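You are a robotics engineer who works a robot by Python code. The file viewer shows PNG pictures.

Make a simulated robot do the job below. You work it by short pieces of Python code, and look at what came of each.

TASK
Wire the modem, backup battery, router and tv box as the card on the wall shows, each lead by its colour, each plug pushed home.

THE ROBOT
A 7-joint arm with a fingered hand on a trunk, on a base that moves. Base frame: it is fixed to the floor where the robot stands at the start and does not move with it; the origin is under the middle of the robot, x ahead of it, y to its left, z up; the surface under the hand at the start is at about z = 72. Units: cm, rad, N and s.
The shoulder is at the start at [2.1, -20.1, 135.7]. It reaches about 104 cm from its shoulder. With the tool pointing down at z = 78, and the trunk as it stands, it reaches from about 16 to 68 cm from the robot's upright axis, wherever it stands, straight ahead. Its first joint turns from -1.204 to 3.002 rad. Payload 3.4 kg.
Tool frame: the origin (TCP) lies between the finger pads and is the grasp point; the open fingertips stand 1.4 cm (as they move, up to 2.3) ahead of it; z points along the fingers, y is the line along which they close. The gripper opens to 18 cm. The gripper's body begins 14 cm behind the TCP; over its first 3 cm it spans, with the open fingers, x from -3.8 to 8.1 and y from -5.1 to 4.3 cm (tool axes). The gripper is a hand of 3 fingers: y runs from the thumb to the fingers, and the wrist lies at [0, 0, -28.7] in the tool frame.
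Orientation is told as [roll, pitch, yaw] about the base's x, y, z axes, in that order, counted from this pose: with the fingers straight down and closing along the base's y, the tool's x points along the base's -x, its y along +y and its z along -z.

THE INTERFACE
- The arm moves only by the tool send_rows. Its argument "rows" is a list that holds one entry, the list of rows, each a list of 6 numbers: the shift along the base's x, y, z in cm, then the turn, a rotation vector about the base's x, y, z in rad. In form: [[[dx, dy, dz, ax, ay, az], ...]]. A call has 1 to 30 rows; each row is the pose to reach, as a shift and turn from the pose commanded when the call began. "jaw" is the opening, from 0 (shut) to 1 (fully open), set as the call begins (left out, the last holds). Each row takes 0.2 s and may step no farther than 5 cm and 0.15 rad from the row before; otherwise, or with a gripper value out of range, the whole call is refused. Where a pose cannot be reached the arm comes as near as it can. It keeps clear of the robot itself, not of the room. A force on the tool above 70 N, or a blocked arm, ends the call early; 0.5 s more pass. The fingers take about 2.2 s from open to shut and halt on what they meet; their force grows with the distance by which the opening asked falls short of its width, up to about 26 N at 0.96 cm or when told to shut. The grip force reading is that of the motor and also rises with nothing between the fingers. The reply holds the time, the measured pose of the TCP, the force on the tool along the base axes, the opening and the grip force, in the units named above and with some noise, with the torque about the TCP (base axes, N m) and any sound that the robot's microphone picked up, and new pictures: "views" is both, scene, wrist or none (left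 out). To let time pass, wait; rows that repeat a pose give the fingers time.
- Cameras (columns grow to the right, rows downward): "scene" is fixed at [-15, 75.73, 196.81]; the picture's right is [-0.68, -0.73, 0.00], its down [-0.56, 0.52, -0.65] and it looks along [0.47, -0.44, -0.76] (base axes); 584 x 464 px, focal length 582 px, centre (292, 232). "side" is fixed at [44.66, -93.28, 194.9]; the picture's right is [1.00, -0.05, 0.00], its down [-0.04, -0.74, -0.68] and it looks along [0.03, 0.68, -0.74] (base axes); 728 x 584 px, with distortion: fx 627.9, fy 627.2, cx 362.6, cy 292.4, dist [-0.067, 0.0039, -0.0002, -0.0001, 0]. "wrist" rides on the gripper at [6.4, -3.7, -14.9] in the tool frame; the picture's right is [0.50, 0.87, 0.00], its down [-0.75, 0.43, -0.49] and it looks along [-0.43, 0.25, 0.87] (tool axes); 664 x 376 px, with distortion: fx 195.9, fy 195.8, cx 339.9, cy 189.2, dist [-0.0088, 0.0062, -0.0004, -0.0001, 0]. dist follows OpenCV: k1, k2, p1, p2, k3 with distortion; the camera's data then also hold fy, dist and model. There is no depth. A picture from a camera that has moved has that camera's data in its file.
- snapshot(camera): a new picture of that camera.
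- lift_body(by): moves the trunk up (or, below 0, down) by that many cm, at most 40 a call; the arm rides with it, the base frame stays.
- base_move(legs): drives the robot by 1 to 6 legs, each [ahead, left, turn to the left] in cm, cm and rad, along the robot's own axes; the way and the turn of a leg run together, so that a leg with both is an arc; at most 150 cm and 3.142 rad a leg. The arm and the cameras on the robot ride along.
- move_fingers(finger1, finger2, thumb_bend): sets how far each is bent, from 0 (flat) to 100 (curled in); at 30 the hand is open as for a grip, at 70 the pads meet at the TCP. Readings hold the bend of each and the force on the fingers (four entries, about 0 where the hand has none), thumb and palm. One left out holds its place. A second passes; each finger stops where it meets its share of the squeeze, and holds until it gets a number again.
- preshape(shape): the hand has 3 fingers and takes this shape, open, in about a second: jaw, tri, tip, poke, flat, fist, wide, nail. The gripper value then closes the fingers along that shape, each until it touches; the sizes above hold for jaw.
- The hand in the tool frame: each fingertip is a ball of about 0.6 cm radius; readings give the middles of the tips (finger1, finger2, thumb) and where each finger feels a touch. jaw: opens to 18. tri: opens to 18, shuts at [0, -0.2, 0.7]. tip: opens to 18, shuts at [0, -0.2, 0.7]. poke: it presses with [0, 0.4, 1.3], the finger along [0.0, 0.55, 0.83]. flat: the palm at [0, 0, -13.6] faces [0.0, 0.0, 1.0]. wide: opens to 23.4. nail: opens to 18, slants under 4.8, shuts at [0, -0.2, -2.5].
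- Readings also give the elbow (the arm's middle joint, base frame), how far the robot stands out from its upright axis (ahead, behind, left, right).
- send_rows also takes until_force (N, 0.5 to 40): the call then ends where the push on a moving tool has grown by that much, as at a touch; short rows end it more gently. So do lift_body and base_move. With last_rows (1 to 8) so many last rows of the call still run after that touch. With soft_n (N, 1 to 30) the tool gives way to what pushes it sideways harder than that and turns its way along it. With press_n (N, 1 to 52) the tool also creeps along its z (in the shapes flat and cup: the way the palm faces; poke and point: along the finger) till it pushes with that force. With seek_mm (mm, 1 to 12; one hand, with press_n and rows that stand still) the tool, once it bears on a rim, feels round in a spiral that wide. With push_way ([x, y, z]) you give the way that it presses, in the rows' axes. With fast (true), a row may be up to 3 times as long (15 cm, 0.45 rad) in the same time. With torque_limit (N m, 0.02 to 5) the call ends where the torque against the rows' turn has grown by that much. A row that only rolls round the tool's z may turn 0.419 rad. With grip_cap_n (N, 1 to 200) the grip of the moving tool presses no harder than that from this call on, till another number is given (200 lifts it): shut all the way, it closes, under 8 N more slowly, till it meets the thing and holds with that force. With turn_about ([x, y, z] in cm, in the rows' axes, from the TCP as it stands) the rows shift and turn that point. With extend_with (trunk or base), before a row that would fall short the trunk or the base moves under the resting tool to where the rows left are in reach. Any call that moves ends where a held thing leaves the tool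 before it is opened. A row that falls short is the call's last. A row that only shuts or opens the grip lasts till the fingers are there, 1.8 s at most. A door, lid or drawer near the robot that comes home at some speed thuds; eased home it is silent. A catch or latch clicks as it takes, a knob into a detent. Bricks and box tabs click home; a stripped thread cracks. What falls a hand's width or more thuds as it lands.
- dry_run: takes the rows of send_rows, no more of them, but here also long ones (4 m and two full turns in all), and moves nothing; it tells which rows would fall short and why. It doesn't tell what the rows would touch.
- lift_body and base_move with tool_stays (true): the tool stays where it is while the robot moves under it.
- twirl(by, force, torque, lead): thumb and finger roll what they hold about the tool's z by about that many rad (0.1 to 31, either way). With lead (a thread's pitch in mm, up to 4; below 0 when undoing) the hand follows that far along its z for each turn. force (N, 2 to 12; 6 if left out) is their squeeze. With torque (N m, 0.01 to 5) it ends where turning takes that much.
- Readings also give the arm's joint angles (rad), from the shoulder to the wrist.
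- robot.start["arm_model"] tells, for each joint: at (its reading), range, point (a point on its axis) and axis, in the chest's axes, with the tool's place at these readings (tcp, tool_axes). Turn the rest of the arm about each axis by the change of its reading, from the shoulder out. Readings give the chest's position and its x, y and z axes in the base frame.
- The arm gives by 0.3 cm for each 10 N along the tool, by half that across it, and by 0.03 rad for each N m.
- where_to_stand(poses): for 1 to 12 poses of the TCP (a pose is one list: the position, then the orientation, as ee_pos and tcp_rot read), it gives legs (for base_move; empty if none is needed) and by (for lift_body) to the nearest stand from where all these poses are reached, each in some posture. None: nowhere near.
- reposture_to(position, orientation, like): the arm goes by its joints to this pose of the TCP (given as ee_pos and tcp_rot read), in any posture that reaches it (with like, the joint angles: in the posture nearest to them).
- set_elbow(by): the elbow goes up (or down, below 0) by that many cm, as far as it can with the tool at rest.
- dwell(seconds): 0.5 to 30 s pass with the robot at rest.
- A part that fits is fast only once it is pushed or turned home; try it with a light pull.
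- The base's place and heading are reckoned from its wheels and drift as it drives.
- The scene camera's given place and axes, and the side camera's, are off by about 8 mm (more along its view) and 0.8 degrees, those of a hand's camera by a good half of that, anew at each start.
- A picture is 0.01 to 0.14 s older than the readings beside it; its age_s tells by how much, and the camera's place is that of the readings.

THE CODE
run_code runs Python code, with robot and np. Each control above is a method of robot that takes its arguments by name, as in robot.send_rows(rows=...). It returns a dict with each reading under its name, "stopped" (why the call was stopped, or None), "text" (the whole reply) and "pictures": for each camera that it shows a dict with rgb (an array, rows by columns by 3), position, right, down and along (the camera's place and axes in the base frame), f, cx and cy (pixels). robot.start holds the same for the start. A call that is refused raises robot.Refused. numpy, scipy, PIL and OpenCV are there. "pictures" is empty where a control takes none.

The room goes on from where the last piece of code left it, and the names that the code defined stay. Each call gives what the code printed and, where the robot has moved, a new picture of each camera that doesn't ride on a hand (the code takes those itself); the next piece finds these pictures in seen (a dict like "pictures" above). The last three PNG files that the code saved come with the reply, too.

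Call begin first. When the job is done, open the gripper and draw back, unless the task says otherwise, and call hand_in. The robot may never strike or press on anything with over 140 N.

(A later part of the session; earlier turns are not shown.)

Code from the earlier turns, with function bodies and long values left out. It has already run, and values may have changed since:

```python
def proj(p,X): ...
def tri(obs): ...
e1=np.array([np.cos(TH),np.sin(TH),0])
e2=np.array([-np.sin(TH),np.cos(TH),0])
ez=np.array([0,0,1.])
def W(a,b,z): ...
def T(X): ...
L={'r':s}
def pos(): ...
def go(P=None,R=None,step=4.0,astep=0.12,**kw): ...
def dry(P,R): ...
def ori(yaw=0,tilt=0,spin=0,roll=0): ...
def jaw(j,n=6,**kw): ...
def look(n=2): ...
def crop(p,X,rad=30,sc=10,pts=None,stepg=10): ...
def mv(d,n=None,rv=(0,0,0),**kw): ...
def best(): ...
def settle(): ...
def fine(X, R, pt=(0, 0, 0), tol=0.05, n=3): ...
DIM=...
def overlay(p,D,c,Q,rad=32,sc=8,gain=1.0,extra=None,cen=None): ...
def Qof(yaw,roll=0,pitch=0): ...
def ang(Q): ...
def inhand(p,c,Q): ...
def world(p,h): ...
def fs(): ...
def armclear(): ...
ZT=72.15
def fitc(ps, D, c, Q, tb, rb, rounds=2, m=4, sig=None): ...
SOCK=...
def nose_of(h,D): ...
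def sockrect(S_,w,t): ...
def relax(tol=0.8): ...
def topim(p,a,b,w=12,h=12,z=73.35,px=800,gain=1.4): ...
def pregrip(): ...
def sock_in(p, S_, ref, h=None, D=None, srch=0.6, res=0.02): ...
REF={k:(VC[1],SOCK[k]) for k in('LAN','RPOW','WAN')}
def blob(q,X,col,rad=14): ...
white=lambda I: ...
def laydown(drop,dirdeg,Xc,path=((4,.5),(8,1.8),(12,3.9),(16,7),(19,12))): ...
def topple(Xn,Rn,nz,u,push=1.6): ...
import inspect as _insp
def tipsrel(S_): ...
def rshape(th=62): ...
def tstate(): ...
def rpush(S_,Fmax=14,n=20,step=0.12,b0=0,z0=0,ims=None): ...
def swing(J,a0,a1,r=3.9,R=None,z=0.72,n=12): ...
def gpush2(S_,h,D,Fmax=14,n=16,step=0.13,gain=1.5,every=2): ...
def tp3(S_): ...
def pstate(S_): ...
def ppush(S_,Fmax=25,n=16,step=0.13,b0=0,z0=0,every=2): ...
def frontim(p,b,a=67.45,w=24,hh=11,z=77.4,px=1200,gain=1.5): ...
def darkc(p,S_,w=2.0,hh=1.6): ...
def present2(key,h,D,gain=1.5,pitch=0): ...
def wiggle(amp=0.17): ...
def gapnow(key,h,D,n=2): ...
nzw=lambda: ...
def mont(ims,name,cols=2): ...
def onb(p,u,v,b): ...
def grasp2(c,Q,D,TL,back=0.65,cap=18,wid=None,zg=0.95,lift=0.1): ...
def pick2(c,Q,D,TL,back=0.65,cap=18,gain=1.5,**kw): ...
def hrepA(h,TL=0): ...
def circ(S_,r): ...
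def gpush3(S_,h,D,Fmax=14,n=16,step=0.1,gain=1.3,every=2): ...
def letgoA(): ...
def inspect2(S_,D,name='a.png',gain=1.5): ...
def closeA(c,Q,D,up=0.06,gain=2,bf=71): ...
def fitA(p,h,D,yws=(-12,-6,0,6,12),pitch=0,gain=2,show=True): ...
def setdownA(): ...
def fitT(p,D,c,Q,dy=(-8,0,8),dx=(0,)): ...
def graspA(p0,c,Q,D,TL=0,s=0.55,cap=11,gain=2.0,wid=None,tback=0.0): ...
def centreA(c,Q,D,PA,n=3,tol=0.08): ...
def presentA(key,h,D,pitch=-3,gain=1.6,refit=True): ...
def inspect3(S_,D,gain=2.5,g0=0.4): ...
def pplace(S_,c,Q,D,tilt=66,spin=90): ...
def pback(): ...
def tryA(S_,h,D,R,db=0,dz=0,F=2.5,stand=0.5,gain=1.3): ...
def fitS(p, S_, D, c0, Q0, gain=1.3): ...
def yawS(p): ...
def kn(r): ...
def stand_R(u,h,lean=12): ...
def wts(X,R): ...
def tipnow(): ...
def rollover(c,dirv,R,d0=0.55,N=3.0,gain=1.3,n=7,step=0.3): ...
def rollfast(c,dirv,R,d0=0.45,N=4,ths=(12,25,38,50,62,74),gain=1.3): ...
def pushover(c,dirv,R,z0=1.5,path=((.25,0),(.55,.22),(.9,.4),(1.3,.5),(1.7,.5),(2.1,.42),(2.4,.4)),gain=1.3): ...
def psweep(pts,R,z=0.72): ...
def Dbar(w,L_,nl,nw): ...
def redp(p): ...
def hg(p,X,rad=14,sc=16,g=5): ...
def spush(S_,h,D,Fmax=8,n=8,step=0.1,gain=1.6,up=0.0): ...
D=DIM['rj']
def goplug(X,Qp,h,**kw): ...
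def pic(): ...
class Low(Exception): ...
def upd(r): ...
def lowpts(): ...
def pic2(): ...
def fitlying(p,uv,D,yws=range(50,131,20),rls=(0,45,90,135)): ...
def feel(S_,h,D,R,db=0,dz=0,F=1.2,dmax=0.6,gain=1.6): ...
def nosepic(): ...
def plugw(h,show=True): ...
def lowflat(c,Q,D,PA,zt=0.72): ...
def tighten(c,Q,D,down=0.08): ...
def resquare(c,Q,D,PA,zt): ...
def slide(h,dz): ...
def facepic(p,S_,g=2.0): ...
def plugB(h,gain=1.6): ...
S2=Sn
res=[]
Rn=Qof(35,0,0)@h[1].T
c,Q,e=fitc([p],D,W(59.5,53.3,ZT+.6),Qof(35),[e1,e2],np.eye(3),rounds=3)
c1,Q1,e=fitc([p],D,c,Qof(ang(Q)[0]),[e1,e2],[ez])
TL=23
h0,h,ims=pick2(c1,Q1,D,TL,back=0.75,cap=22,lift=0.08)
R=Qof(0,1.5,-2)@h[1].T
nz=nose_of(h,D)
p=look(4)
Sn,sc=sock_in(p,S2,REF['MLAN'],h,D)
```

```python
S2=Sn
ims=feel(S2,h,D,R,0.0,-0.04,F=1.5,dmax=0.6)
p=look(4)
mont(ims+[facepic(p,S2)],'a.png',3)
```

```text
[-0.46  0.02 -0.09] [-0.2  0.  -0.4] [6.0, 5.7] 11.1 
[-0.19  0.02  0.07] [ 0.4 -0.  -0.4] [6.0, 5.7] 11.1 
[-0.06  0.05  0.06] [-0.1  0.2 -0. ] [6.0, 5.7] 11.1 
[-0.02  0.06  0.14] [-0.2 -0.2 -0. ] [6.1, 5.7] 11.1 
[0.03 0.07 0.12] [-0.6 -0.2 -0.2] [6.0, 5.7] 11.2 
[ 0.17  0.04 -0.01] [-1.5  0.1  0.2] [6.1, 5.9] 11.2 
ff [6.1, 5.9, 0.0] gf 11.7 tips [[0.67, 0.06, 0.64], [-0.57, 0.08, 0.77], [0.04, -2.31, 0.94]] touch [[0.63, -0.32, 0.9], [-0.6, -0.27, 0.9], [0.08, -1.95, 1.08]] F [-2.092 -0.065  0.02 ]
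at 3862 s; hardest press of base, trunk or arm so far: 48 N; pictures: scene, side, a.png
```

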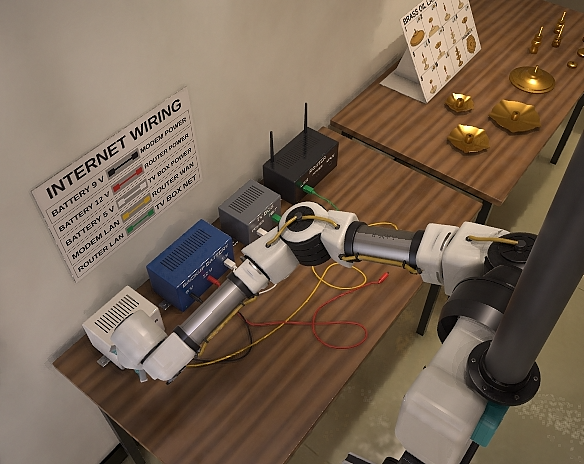

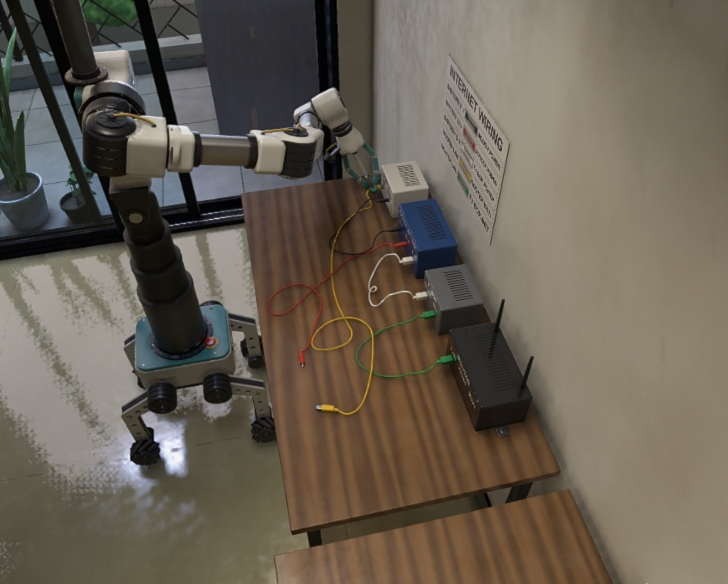

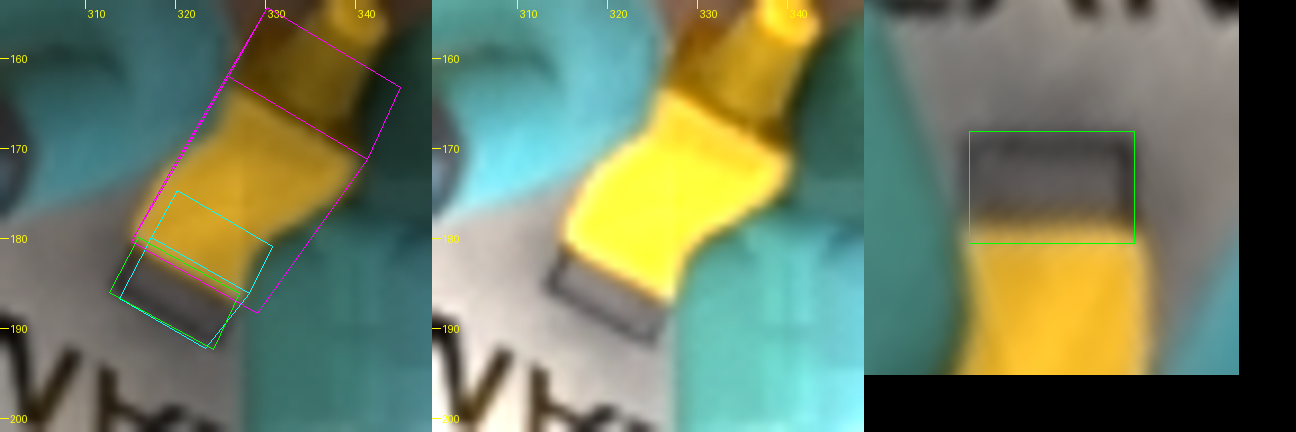

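```python
ims=gpush3(S2,h,D,Fmax=10.5,n=8);fs()
p=look(4)
mont(ims[-3:]+[crop(dict(p,rgb=p['rgb']*2.5),S2-e1*1.5,24,8),facepic(p,S2)],'a.png',3)
```

```text
nose [0.27 0.07 0.01] F [-2.2 -0.4 -0.2] ff [6.0, 5.7] 11.4 [70.0, 70.0, 65.0] None
nose [0.28 0.14 0.12] F [-3.2 -0.5 -0. ] ff [6.1, 5.5] 11.5 [70.0, 70.0, 65.0] None
nose [0.32 0.12 0.11] F [-3.5 -0.3  0.3] ff [6.1, 5.6] 11.7 [70.0, 70.0, 65.0] None
nose [ 0.68  0.11 -0.  ] F [-2.2 -0.4  0.2] ff [6.1, 5.8] 11.5 [70.0, 70.0, 65.0] None
nose [0.71 0.06 0.02] F [-3.4  0.2  0.1] ff [6.1, 6.0] 11.6 [70.0, 70.0, 65.0] None
nose [ 0.79 -0.18 -0.07] F [-5.  -4.1 -0.4] ff [3.8, 1.1] 8.4 [69.0, 68.0, 67.0] None
nose [ 0.93  0.07 -0.04] F [-1.3 -1.7 -0.4] ff [6.2, 4.4] 11.7 [70.0, 71.0, 65.0] None
nose [ 0.92 -0.01 -0.08] F [-2.4 -0.7 -0.5] ff [6.4, 4.7] 11.5 [70.0, 71.0, 65.0] None
ff [6.3, 4.8, 0.0] gf 11.4 tips [[0.69, 0.09, 0.73], [-0.4, 0.05, 0.49], [-0.03, -2.25, 0.99]] touch [[0.74, -0.27, 1.05], [-0.52, -0.26, 0.83], [-0.03, -1.87, 0.96]] F [-2.528 -1.004 -0.15 ]
at 3875 s; hardest press of base, trunk or arm so far: 48 N; pictures: scene, side, a.png
```

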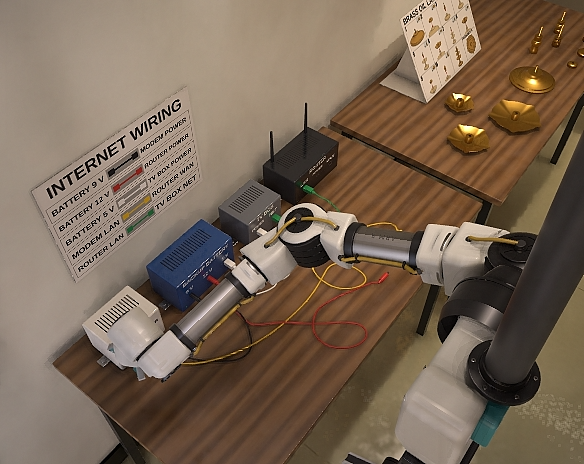

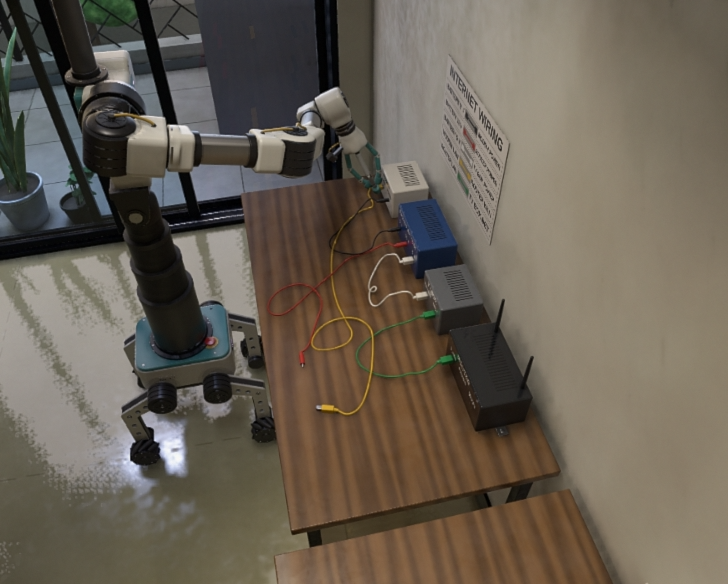

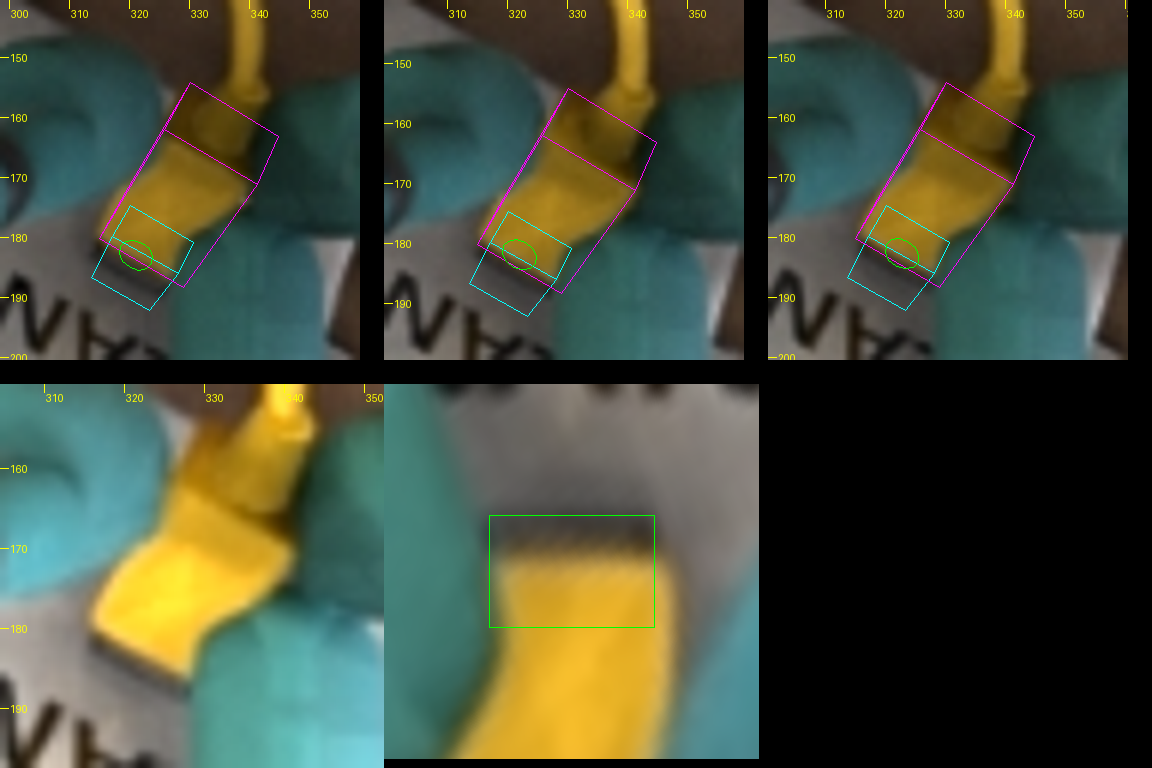

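```python
relax(1.0)
upd(robot.move_fingers(thumb_bend=57));settle();fs()
mv(e2*0.4-e1*0.3,2);settle();fs()
mv(ez*1.5-e1*0.8,4);mv(ez*2-e1*2,4);fs()
upd(robot.move_fingers(finger1=54,finger2=54,thumb_bend=54))
S_=S2;c,Q,ps=inspect3(S_,D,1.6,0.4);armclear()
```

```text
relaxed [ 0.326 -0.229 -0.32 ]
ff [0.0, 0.0, 0.1] gf 0.1 tips [[0.62, 0.21, 0.68], [-0.6, 0.3, 0.74], [0.07, -3.78, 0.72]] touch None F [ 0.296  0.01  -0.21 ]
ff [0.0, 0.1, 0.1] gf 0.1 tips [[0.62, 0.21, 0.68], [-0.6, 0.3, 0.74], [0.07, -3.78, 0.72]] touch None F [-0.089 -0.106  0.2  ]
ff [0.1, 0.0, 0.0] gf 0.0 tips [[0.62, 0.21, 0.68], [-0.6, 0.3, 0.74], [0.07, -3.78, 0.72]] touch None F [0.299 0.557 0.7  ]
[-2.065 -0.171 -0.018] [3.223 3.014 0.085] 12.557536649164513 front [-0.719 -0.095 -0.089]
arm clear: table 32.8 wall 18.4 elbow [ 37.307  26.076 113.988]
at 3894 s; hardest press of base, trunk or arm so far: 48 N; pictures: scene, side, a.png
```

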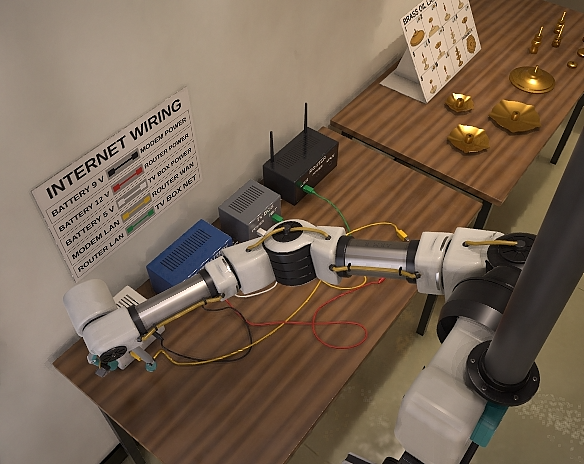

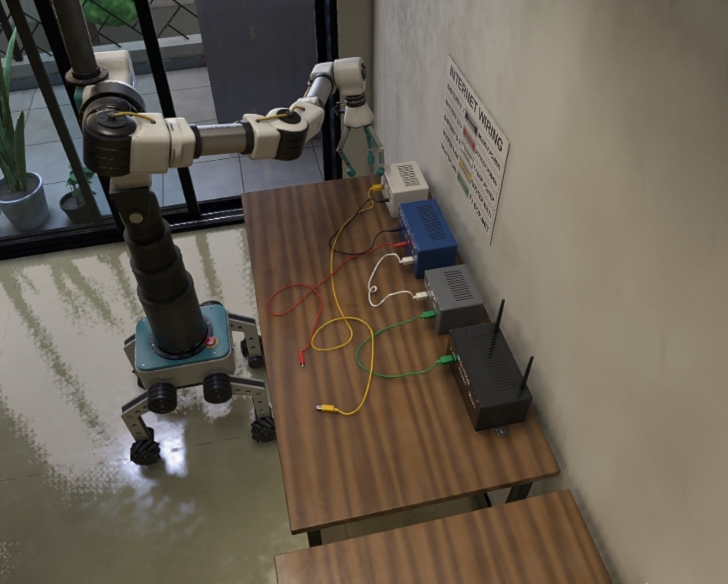

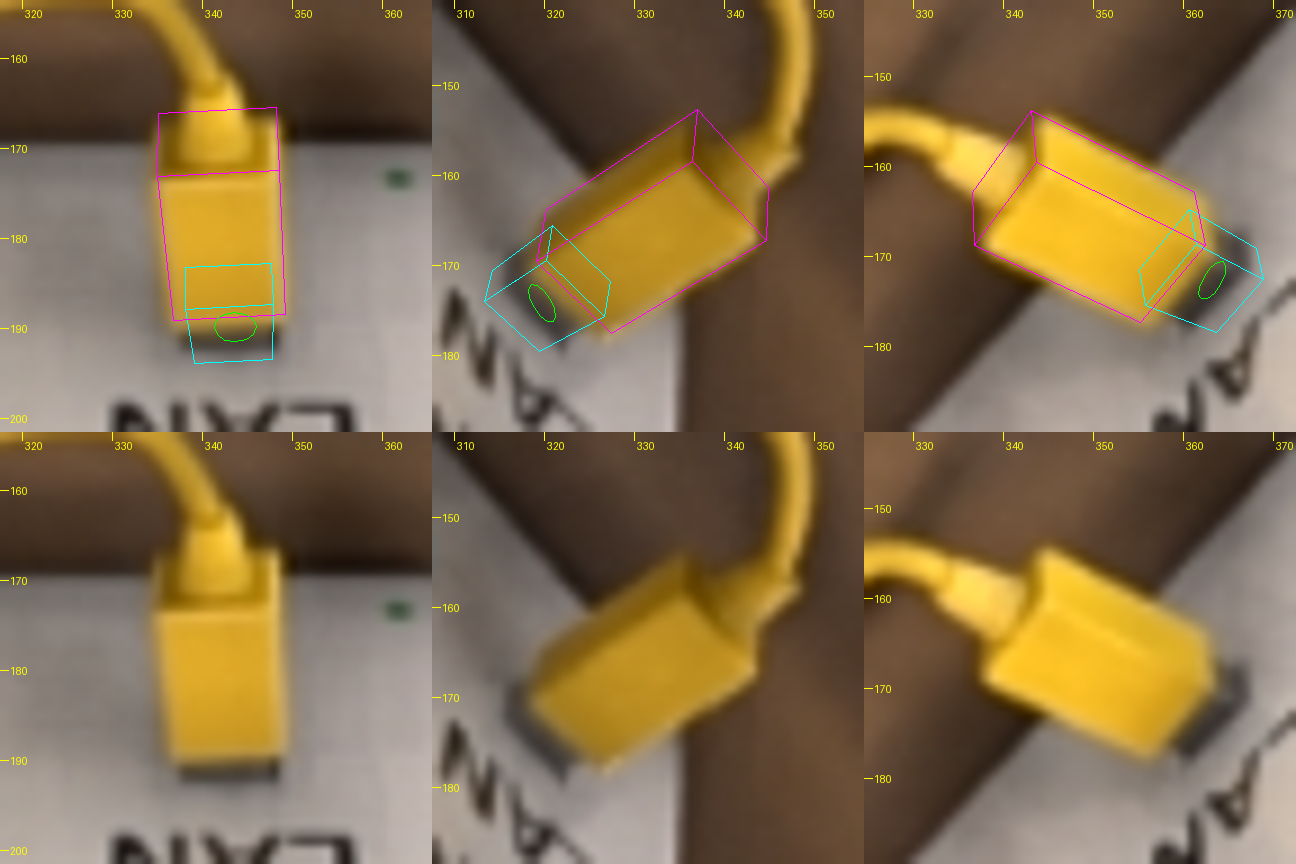

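```python
go(S_+W(-10,0,9),ori(0,25,-10));r=upd(robot.lift_body(by=8));print(r['stopped'],T(pos()));armclear()
Q=Qof(0);c=S_+W(-1.95,-0.05,-0.03)
t,F=pplace(S_,c,Q,D)
p=look(2);mont([crop(dict(p,rgb=p['rgb']*1.3),S_-e1*2.5,30,7)],'a.png',1)
```

```text
None [57.662 47.712 93.52 ]
arm clear: table 34.2 wall 32.2 elbow [ 35.412  13.341 115.219]
relief end [-4.25 -0.05 -0.02] PP [0.02  0.23  0.667]
arm clear: table 7.0 wall 41.6 elbow [ 32.35   18.361 110.231]
[-0.077  0.053  0.026]
arm clear: table 5.8 wall 42.3 elbow [ 30.602  18.046 108.088]
tips [-5.16  0.02  0.02] F [ 0.2 -0.3  0.1] ff [0.1, 0.0, 0.0] 0.1 None None
tips [-4.97  0.02 -0.03] F [-0.  -0.3  0. ] ff [0.0, 0.0, 0.0] 0.1 None None
tips [-4.99  0.02  0.01] F [-2.4 -0.6  0.3] ff [0.0, 0.1, 0.0] 0.1 None None
at 3922 s; hardest press of base, trunk or arm so far: 48 N; pictures: scene, side, a.png
```

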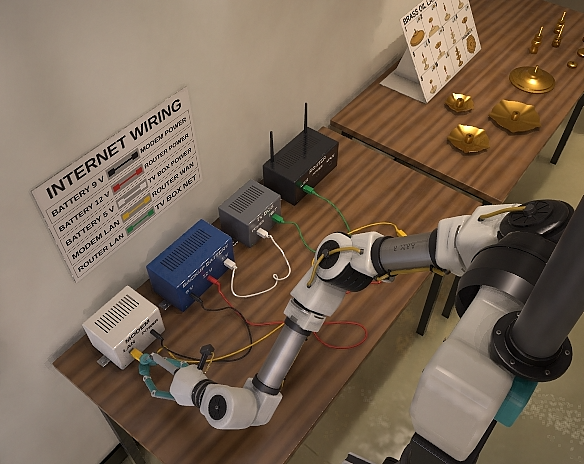

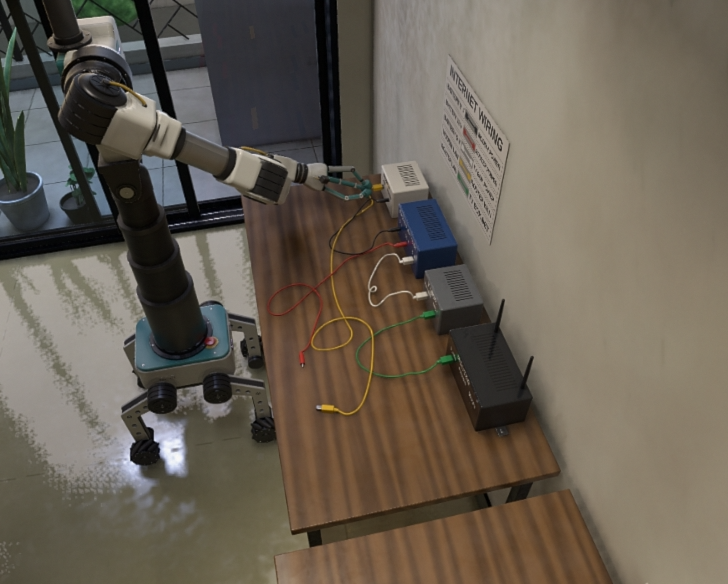

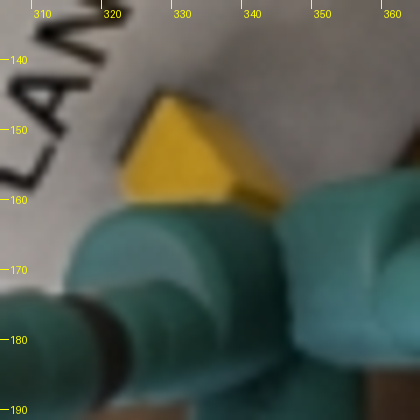

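```python
ims=ppush(S_,28,n=20);armclear();print(L['heard'])
mont(ims[-6:],'a.png',3)
```

```text
tips [-4.98  0.02  0.01] F [-2.6 -0.   0.3] ff [0.1, 0.0, 0.0] 0.0 None None
tips [-4.95  0.02  0.02] F [-3.1  0.3  0.6] ff [0.0, 0.0, 0.0] 0.0 None None
tips [-4.88 -0.02 -0.18] F [-4.3 -0.3  0.3] ff [0.1, 0.0, 0.0] 0.0 None None
tips [-4.84 -0.04 -0.02] F [-6.3 -0.3  0.2] ff [0.1, 0.1, 0.1] 0.1 None None
tips [-4.87  0.08 -0.15] F [-7.5 -0.8  0.2] ff [0.0, 0.0, 0.0] 0.0 None None
tips [-4.79  0.09 -0.13] F [-8.9 -0.   0.2] ff [0.0, 0.0, 0.0] 0.0 None None
tips [-4.72  0.03 -0.08] F [-10.4  -1.1  -0.2] ff [0.1, 0.1, 0.0] 0.0 None None
** EXTRA {'heard': 'snap'}
tips [-4.43 -0.03 -0.05] F [-8.9  0.4 -0.3] ff [0.0, 0.0, 0.1] 0.0 None snap
tips [-4.37 -0.01 -0.05] F [-7.8  0.3  0. ] ff [0.0, 0.0, 0.0] 0.0 None snap
arm clear: table 6.1 wall 41.3 elbow [ 30.677  18.254 108.393]
snap
at 3936 s; hardest press of base, trunk or arm so far: 48 N; pictures: scene, side, a.png
```

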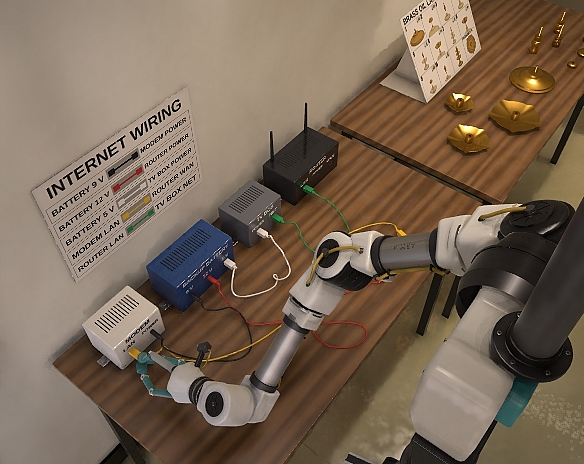

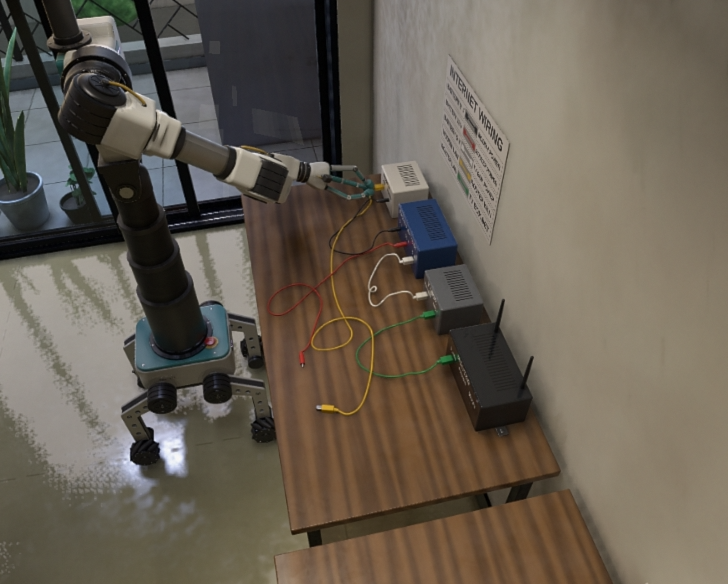

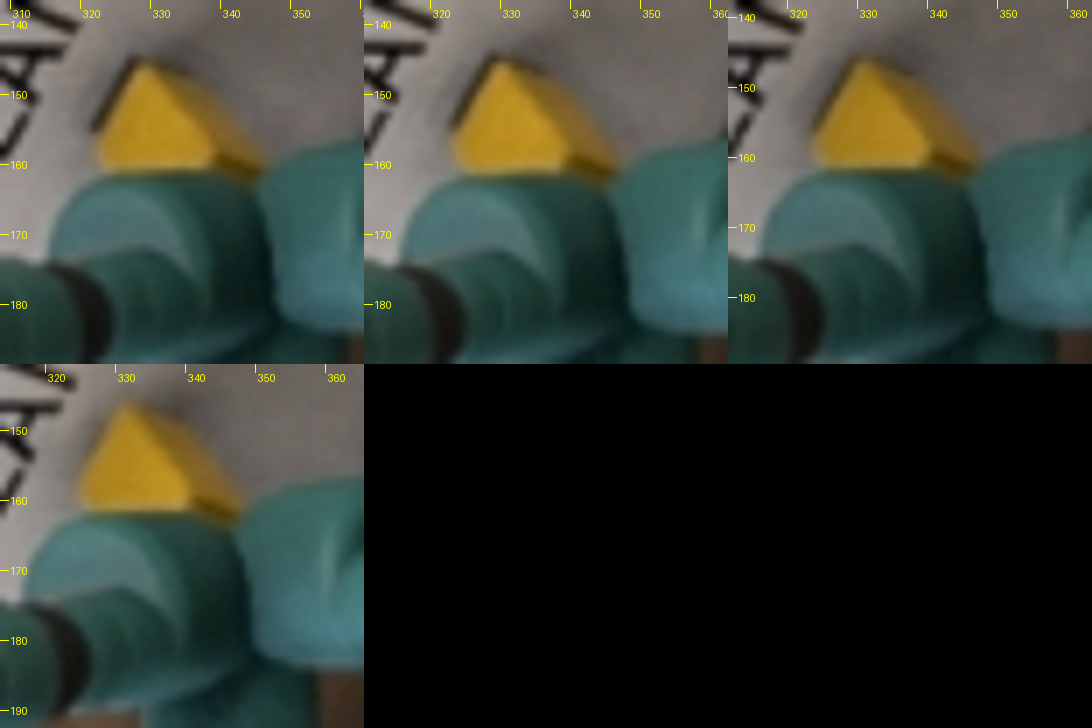

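```python
for k in range(4):
    mv(e1*0.12,2);t,F=pstate(S_)
    if -F[0]>14: break
pback()
go(S_+W(-6.5,0,5),ori(0,15,-30));p1=look(4)
go(S_+W(-5.6,-2,6.5),ori(55,18,-30));p2=look(4)
c,Q,e=fitc([p1,p2],D,S_-e1*(D['L']/2+0.05),Qof(0),np.eye(3),[e2,ez]);print(T(c-S_),ang(Q),e,'front',T(c+Q[:,0]*D['L']/2-S_))
mont([overlay(q,D,c,Q,24,9,1.6) for q in (p1,p2)]+[crop(dict(q,rgb=q['rgb']*1.6),c,80,3) for q in (p1,p2)],'a.png',2);armclear()
```

```text
tips [-4.23  0.08 -0.04] F [-9.1  0.6  0.2] ff [0.0, 0.0, 0.0] 0.1 None snap
tips [-4.22  0.08 -0.05] F [-11.5   0.7   0.8] ff [0.0, 0.0, 0.0] 0.0 None snap
tips [-4.18  0.16 -0.15] F [-11.9   0.6   0.7] ff [0.1, 0.0, 0.0] 0.0 None snap
tips [-4.14  0.17 -0.19] F [-14.3   0.8   1.5] ff [0.1, 0.0, 0.1] 0.1 None snap
[-1.542  0.025  0.051] [-1.579 -4.307  0.059] 14.527058903206761 front [-0.197 -0.012  0.152]
arm clear: table 27.4 wall 20.7 elbow [ 31.139  13.033 108.373]
at 3959 s; hardest press of base, trunk or arm so far: 48 N; pictures: scene, side, a.png
```

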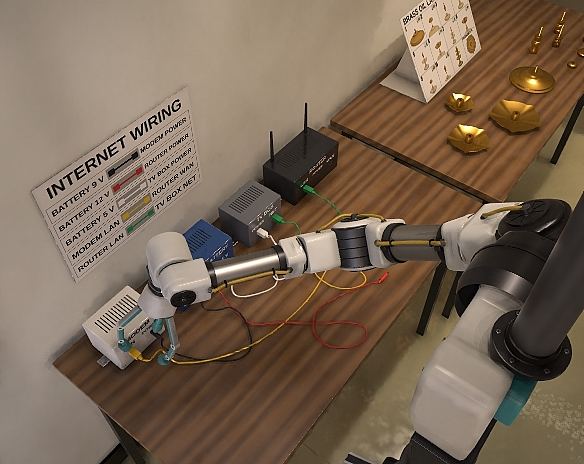

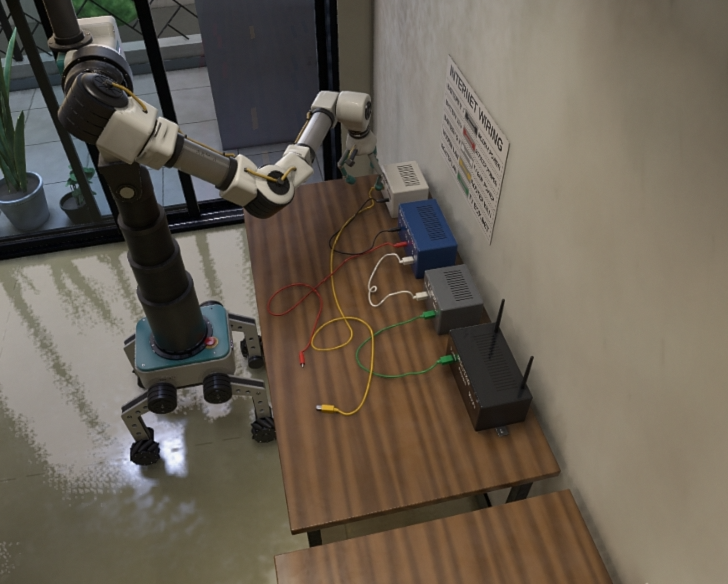

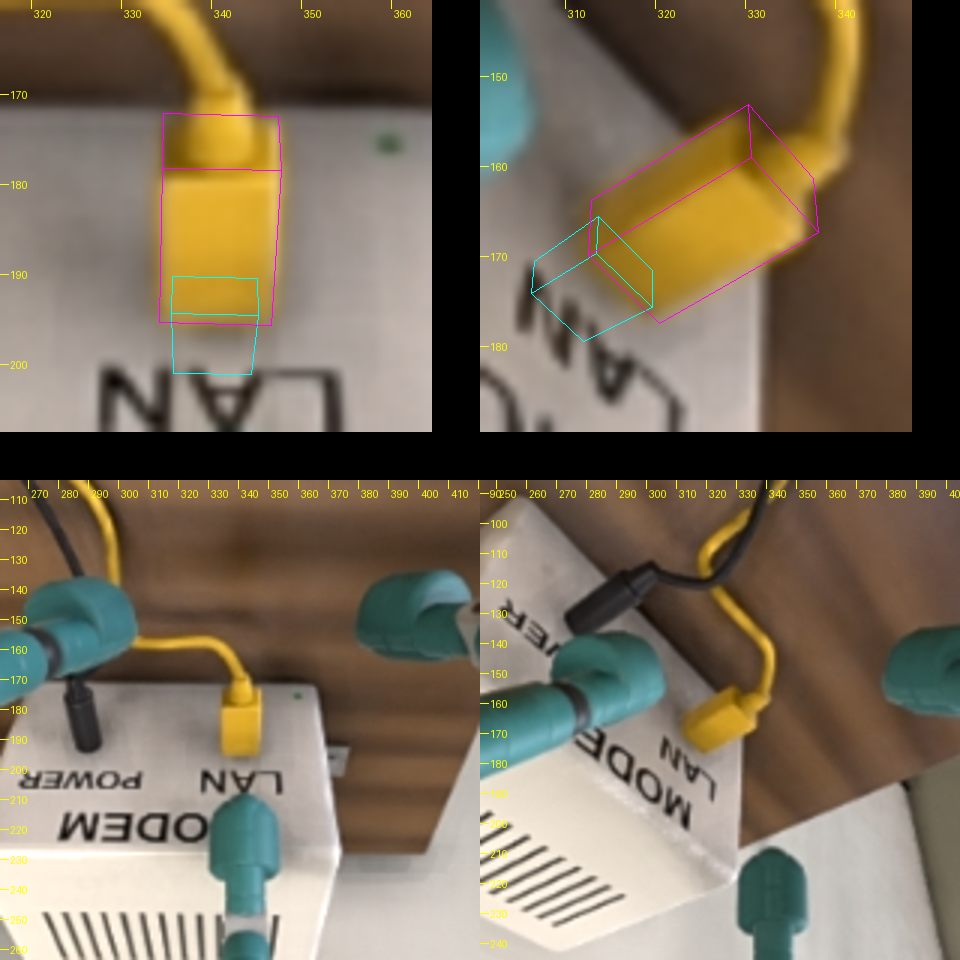

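```python
go(W(52,40,98),ori(0,15,-20));go(W(45,25,100),ori(0,10,-30));armclear()
r=upd(robot.base_move(legs=[[0,-35,0]]));print(r['stopped'],r['robot x, y, heading'],T(np.r_[r['robot x, y, heading'][:2],0]),T(pos()))
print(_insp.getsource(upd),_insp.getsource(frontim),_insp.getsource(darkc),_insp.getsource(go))
```

```text
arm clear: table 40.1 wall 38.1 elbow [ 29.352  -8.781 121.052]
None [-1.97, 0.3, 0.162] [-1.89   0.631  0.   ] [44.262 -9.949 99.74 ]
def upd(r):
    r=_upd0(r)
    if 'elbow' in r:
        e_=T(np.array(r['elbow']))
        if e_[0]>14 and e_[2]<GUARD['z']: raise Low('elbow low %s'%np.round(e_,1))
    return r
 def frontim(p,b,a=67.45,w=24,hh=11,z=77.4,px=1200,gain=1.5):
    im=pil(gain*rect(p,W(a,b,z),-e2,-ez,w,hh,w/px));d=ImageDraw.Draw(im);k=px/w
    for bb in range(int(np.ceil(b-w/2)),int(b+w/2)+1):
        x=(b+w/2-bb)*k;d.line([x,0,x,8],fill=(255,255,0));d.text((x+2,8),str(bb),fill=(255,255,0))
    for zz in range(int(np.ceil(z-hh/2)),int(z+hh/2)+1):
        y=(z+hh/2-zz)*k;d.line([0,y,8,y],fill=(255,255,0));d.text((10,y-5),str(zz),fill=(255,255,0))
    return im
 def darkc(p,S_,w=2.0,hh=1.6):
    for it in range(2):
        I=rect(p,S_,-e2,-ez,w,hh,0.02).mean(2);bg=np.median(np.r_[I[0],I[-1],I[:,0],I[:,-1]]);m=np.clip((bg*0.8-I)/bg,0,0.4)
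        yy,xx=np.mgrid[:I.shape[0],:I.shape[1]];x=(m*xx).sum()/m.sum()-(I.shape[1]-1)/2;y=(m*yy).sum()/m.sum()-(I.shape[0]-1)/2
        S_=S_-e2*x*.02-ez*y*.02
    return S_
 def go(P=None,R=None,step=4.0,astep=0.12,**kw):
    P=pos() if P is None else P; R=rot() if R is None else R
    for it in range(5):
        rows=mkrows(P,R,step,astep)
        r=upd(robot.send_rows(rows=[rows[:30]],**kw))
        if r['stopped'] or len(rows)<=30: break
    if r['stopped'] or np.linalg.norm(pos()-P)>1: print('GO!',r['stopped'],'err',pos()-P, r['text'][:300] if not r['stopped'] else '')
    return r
at 3966 s; hardest press of base, trunk or arm so far: 48 N; pictures: scene, side
```

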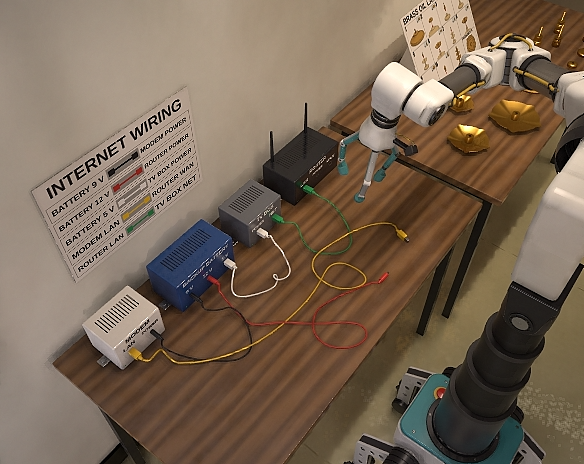

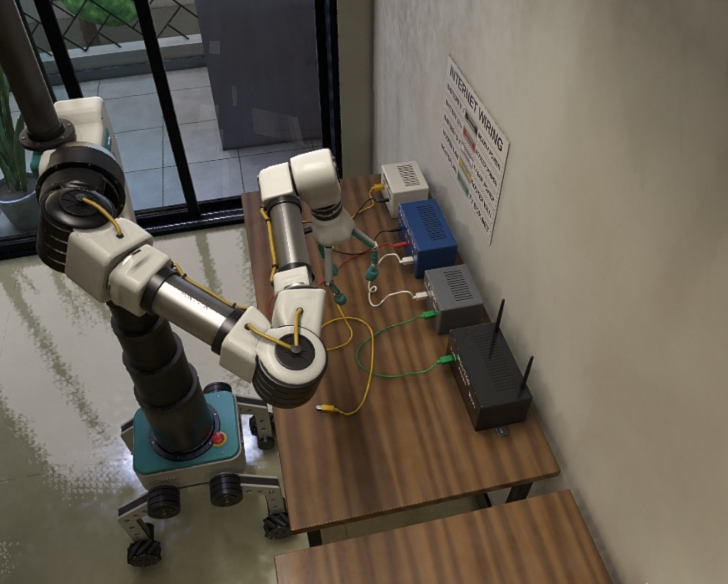

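```python
jaw(0.6,5);views=[]
go(W(58,-27.5,88),ori(0,22,-30));go(W(58,-27.5,85),ori(0,22,-30));ph=look(4);armclear()
go(W(60,-24.7,80),ori(0,50,-30));pa=look(4);armclear()
go(W(60,-31.2,80),ori(0,50,-30));pb=look(4);armclear()
mont([frontim(q,-26,px=900,gain=2.2) for q in (ph,pa,pb)],'a.png',1)
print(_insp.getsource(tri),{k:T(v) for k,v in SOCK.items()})
```

```text
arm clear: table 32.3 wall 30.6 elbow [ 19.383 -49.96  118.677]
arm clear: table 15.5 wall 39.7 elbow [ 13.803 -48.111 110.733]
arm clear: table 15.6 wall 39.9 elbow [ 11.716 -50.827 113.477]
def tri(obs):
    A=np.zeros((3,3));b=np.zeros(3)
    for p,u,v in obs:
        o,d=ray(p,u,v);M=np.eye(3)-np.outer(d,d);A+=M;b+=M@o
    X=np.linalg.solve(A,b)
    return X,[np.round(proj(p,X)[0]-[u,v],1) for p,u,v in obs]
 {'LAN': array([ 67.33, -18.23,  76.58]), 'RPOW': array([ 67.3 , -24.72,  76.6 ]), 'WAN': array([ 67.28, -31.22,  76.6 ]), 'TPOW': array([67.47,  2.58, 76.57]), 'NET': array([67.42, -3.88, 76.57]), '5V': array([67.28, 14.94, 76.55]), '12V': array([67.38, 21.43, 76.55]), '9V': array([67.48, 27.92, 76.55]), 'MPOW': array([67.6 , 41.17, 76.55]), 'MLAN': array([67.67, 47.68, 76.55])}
at 3979 s; hardest press of base, trunk or arm so far: 48 N; pictures: scene, side, a.png
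```

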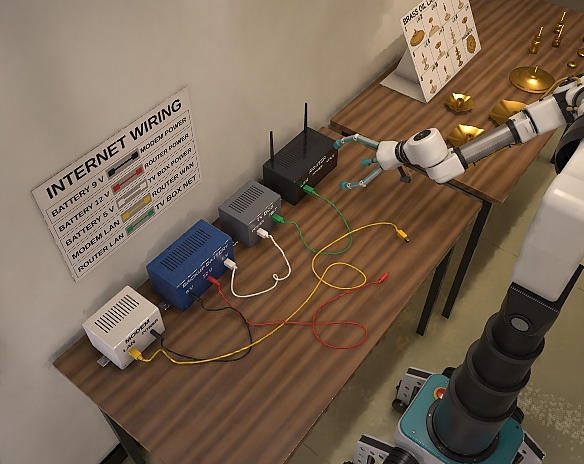

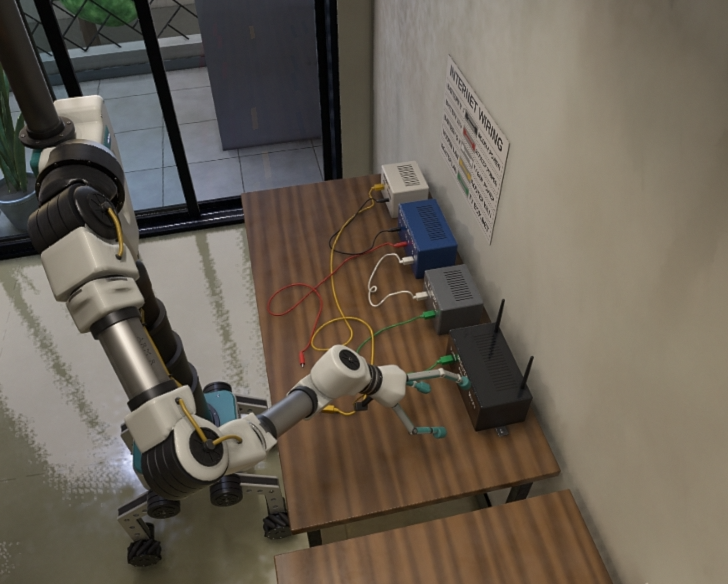

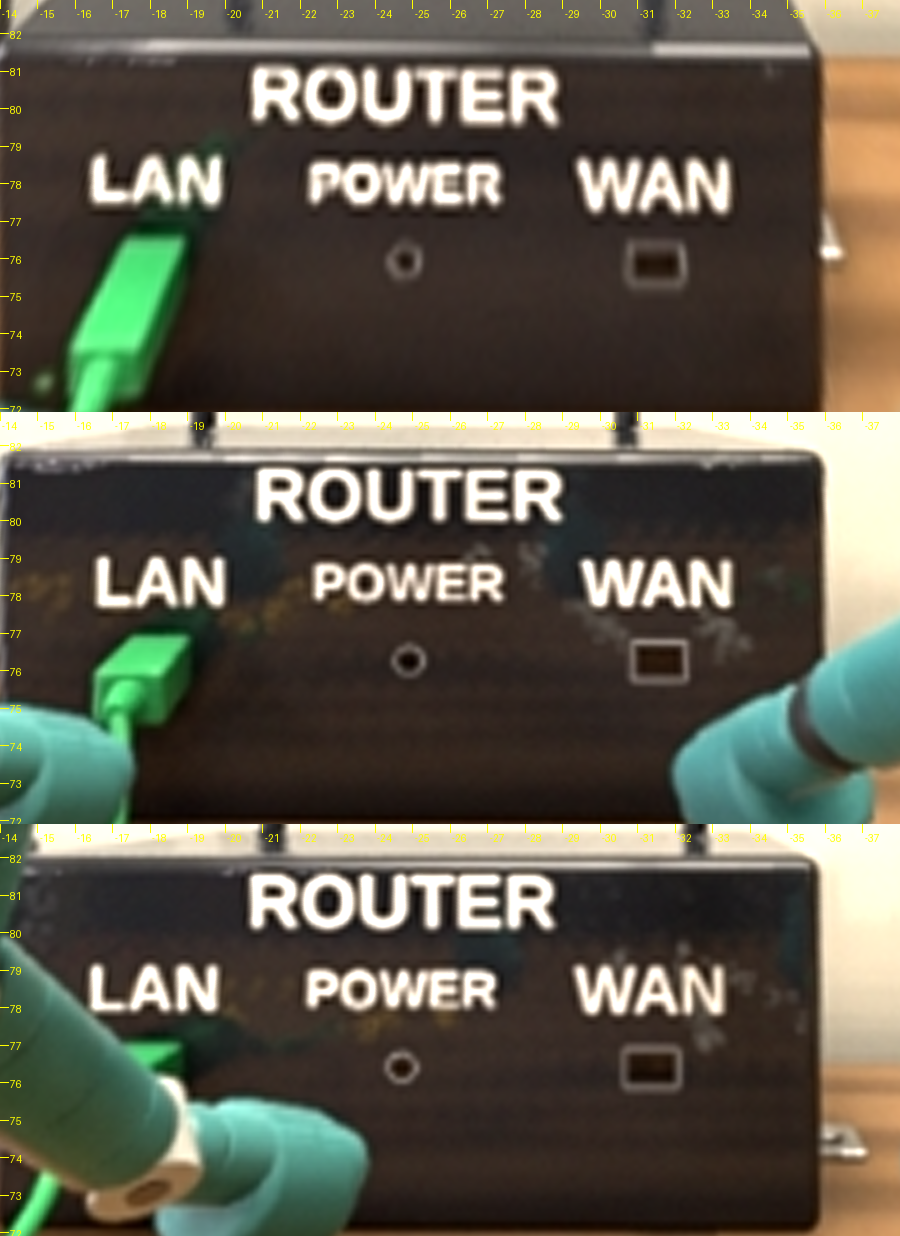

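```python
obs={'RPOW':[(ph,-24.77,75.94),(pa,-24.9,76.26),(pb,-24.72,76.42)],'WAN':[(ph,-31.49,75.83),(pa,-31.59,76.25),(pb,-31.39,76.39)]}
def onface(p,X,a):
    o=np.array(p['position']);d=X-o;t=(a-T(o)[0])/(T(X)[0]-T(o)[0]);return o+d*t
for k,ob in obs.items():
    X,er=tri([(p,*proj(p,W(67.45,b,z))[0]) for p,b,z in ob]);print(k,T(X),er)
    for a in (66.8,66.9,67.0): print(a,[np.round(T(onface(p,W(67.45,b,z),a))[1:],2) for p,b,z in ob])
go(W(50,-22,92),ori(0,15,-30));go(W(42,-12,92),ori(0,0,-30));pt=look(3);armclear()
mont([topim(pt,45,-10,56,46,ZT+.3,1100,1.4)],'a.png',1)
```

```text
RPOW [ 66.791 -24.888  76.55 ] [array([-0.2,  0. ]), array([0.1, 0.6]), array([ 0.1, -0.6])]
66.8 [array([-24.86,  76.54]), array([-24.9 ,  76.47]), array([-24.9 ,  76.63])]
66.9 [array([-24.85,  76.45]), array([-24.9 ,  76.43]), array([-24.87,  76.6 ])]
67.0 [array([-24.83,  76.36]), array([-24.9,  76.4]), array([-24.85,  76.56])]
WAN [ 66.666 -31.374  76.567] [array([-0.1,  0. ]), array([-0. ,  0.5]), array([ 0.1, -0.6])]
66.8 [array([-31.38,  76.43]), array([-31.41,  76.46]), array([-31.39,  76.6 ])]
66.9 [array([-31.4 ,  76.34]), array([-31.44,  76.42]), array([-31.39,  76.57])]
67.0 [array([-31.42,  76.25]), array([-31.47,  76.39]), array([-31.39,  76.54])]
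arm clear: table 37.8 wall 36.2 elbow [ 25.988 -44.486 118.79 ]
at 3983 s; hardest press of base, trunk or arm so far: 48 N; pictures: scene, side, a.png
```

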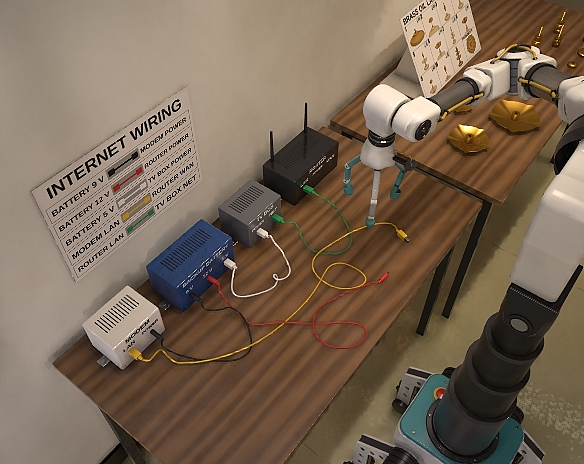

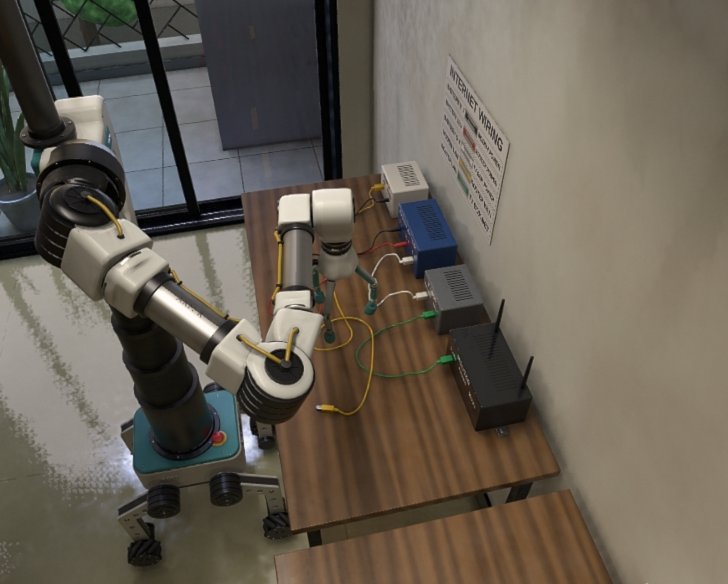

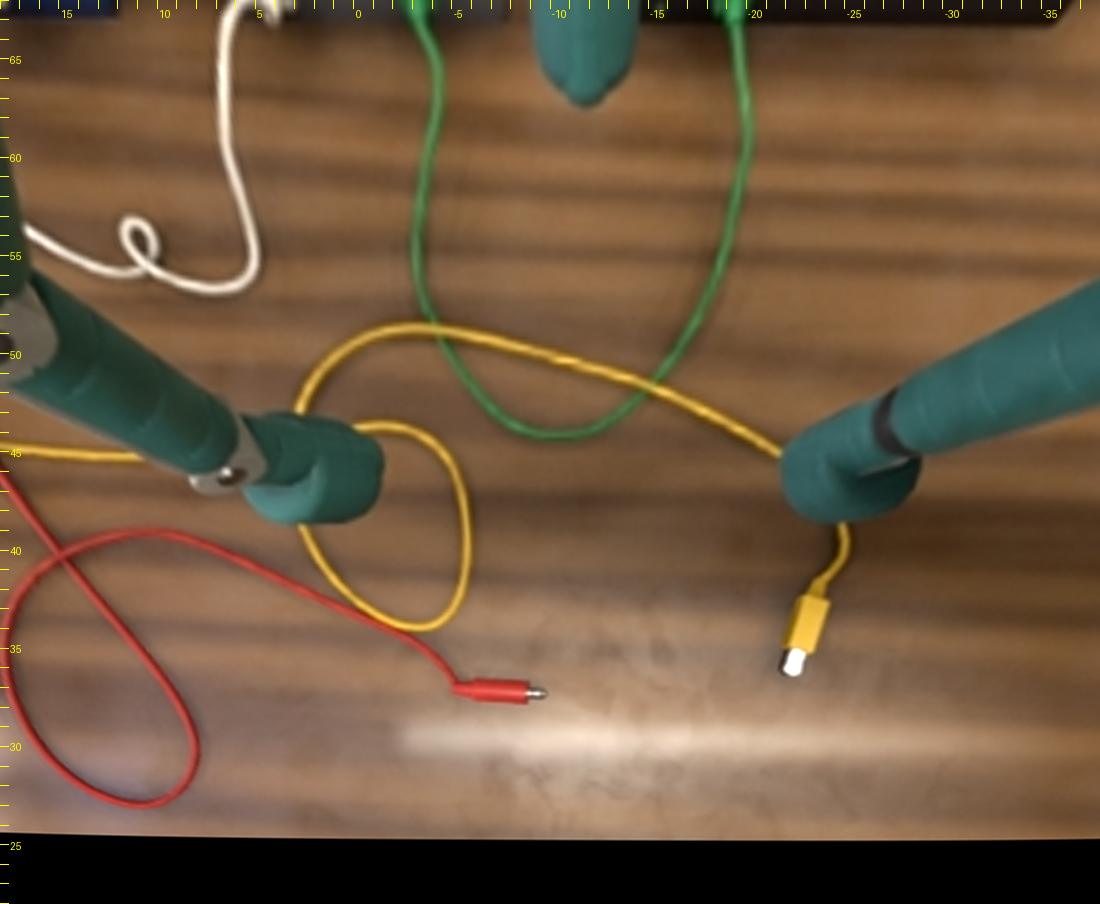

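```python
SOCK['RPOW']=W(66.78,-24.89,76.55);SOCK['WAN']=W(66.72,-31.38,76.55)
REF['RPOW']=(pa,onface(pa,W(67.45,-24.9,76.26),66.78));REF['WAN']=(pb,onface(pb,W(67.45,-31.39,76.39),66.72))
D=DIM['red'];print(robot.start['arm_model']['range'],L['r']['joint angles'])
go(W(35,-8,84),ori(0,0,-90));print(L['r']['joint angles']);armclear()
dry(W(33,-6,80),ori(-92,0,-90))
p0=look(3);c=W(32.8,-7.3,ZT+.55);c,Q,e=fitT(p0,D,c,Qof(-92));print(T(c),ang(Q),e)
mont([overlay(p0,D,c,Q,34,6,1.4)],'a.png',1)
```

```text
[[-1.15192, 2.96706], [-0.40143, 2.56563], [-2.56563, 2.56563], [0.03491, 2.51327], [-2.86234, 2.86234], [-2.00713, 2.00713], [-3.00197, 3.00197]] [1.068, 0.789, -1.354, 2.253, 1.192, -1.672, 0.351]
[0.784, 0.707, -1.37, 2.295, 0.902, -1.693, 1.473]
arm clear: table 29.6 wall 42.8 elbow [ 22.42  -41.951 110.63 ]
every row is in reach
fingertips at the last pose, as now bent (base frame): [[39.2, -2.5, 79.2], [28.9, -3.9, 79.1], [32.8, 5.7, 79.1]]
[32.746 -7.335 72.7  ] [-94.108   0.      0.   ] 5.5328972865563655
at 3986 s; hardest press of base, trunk or arm so far: 48 N; pictures: scene, side, a.png
```

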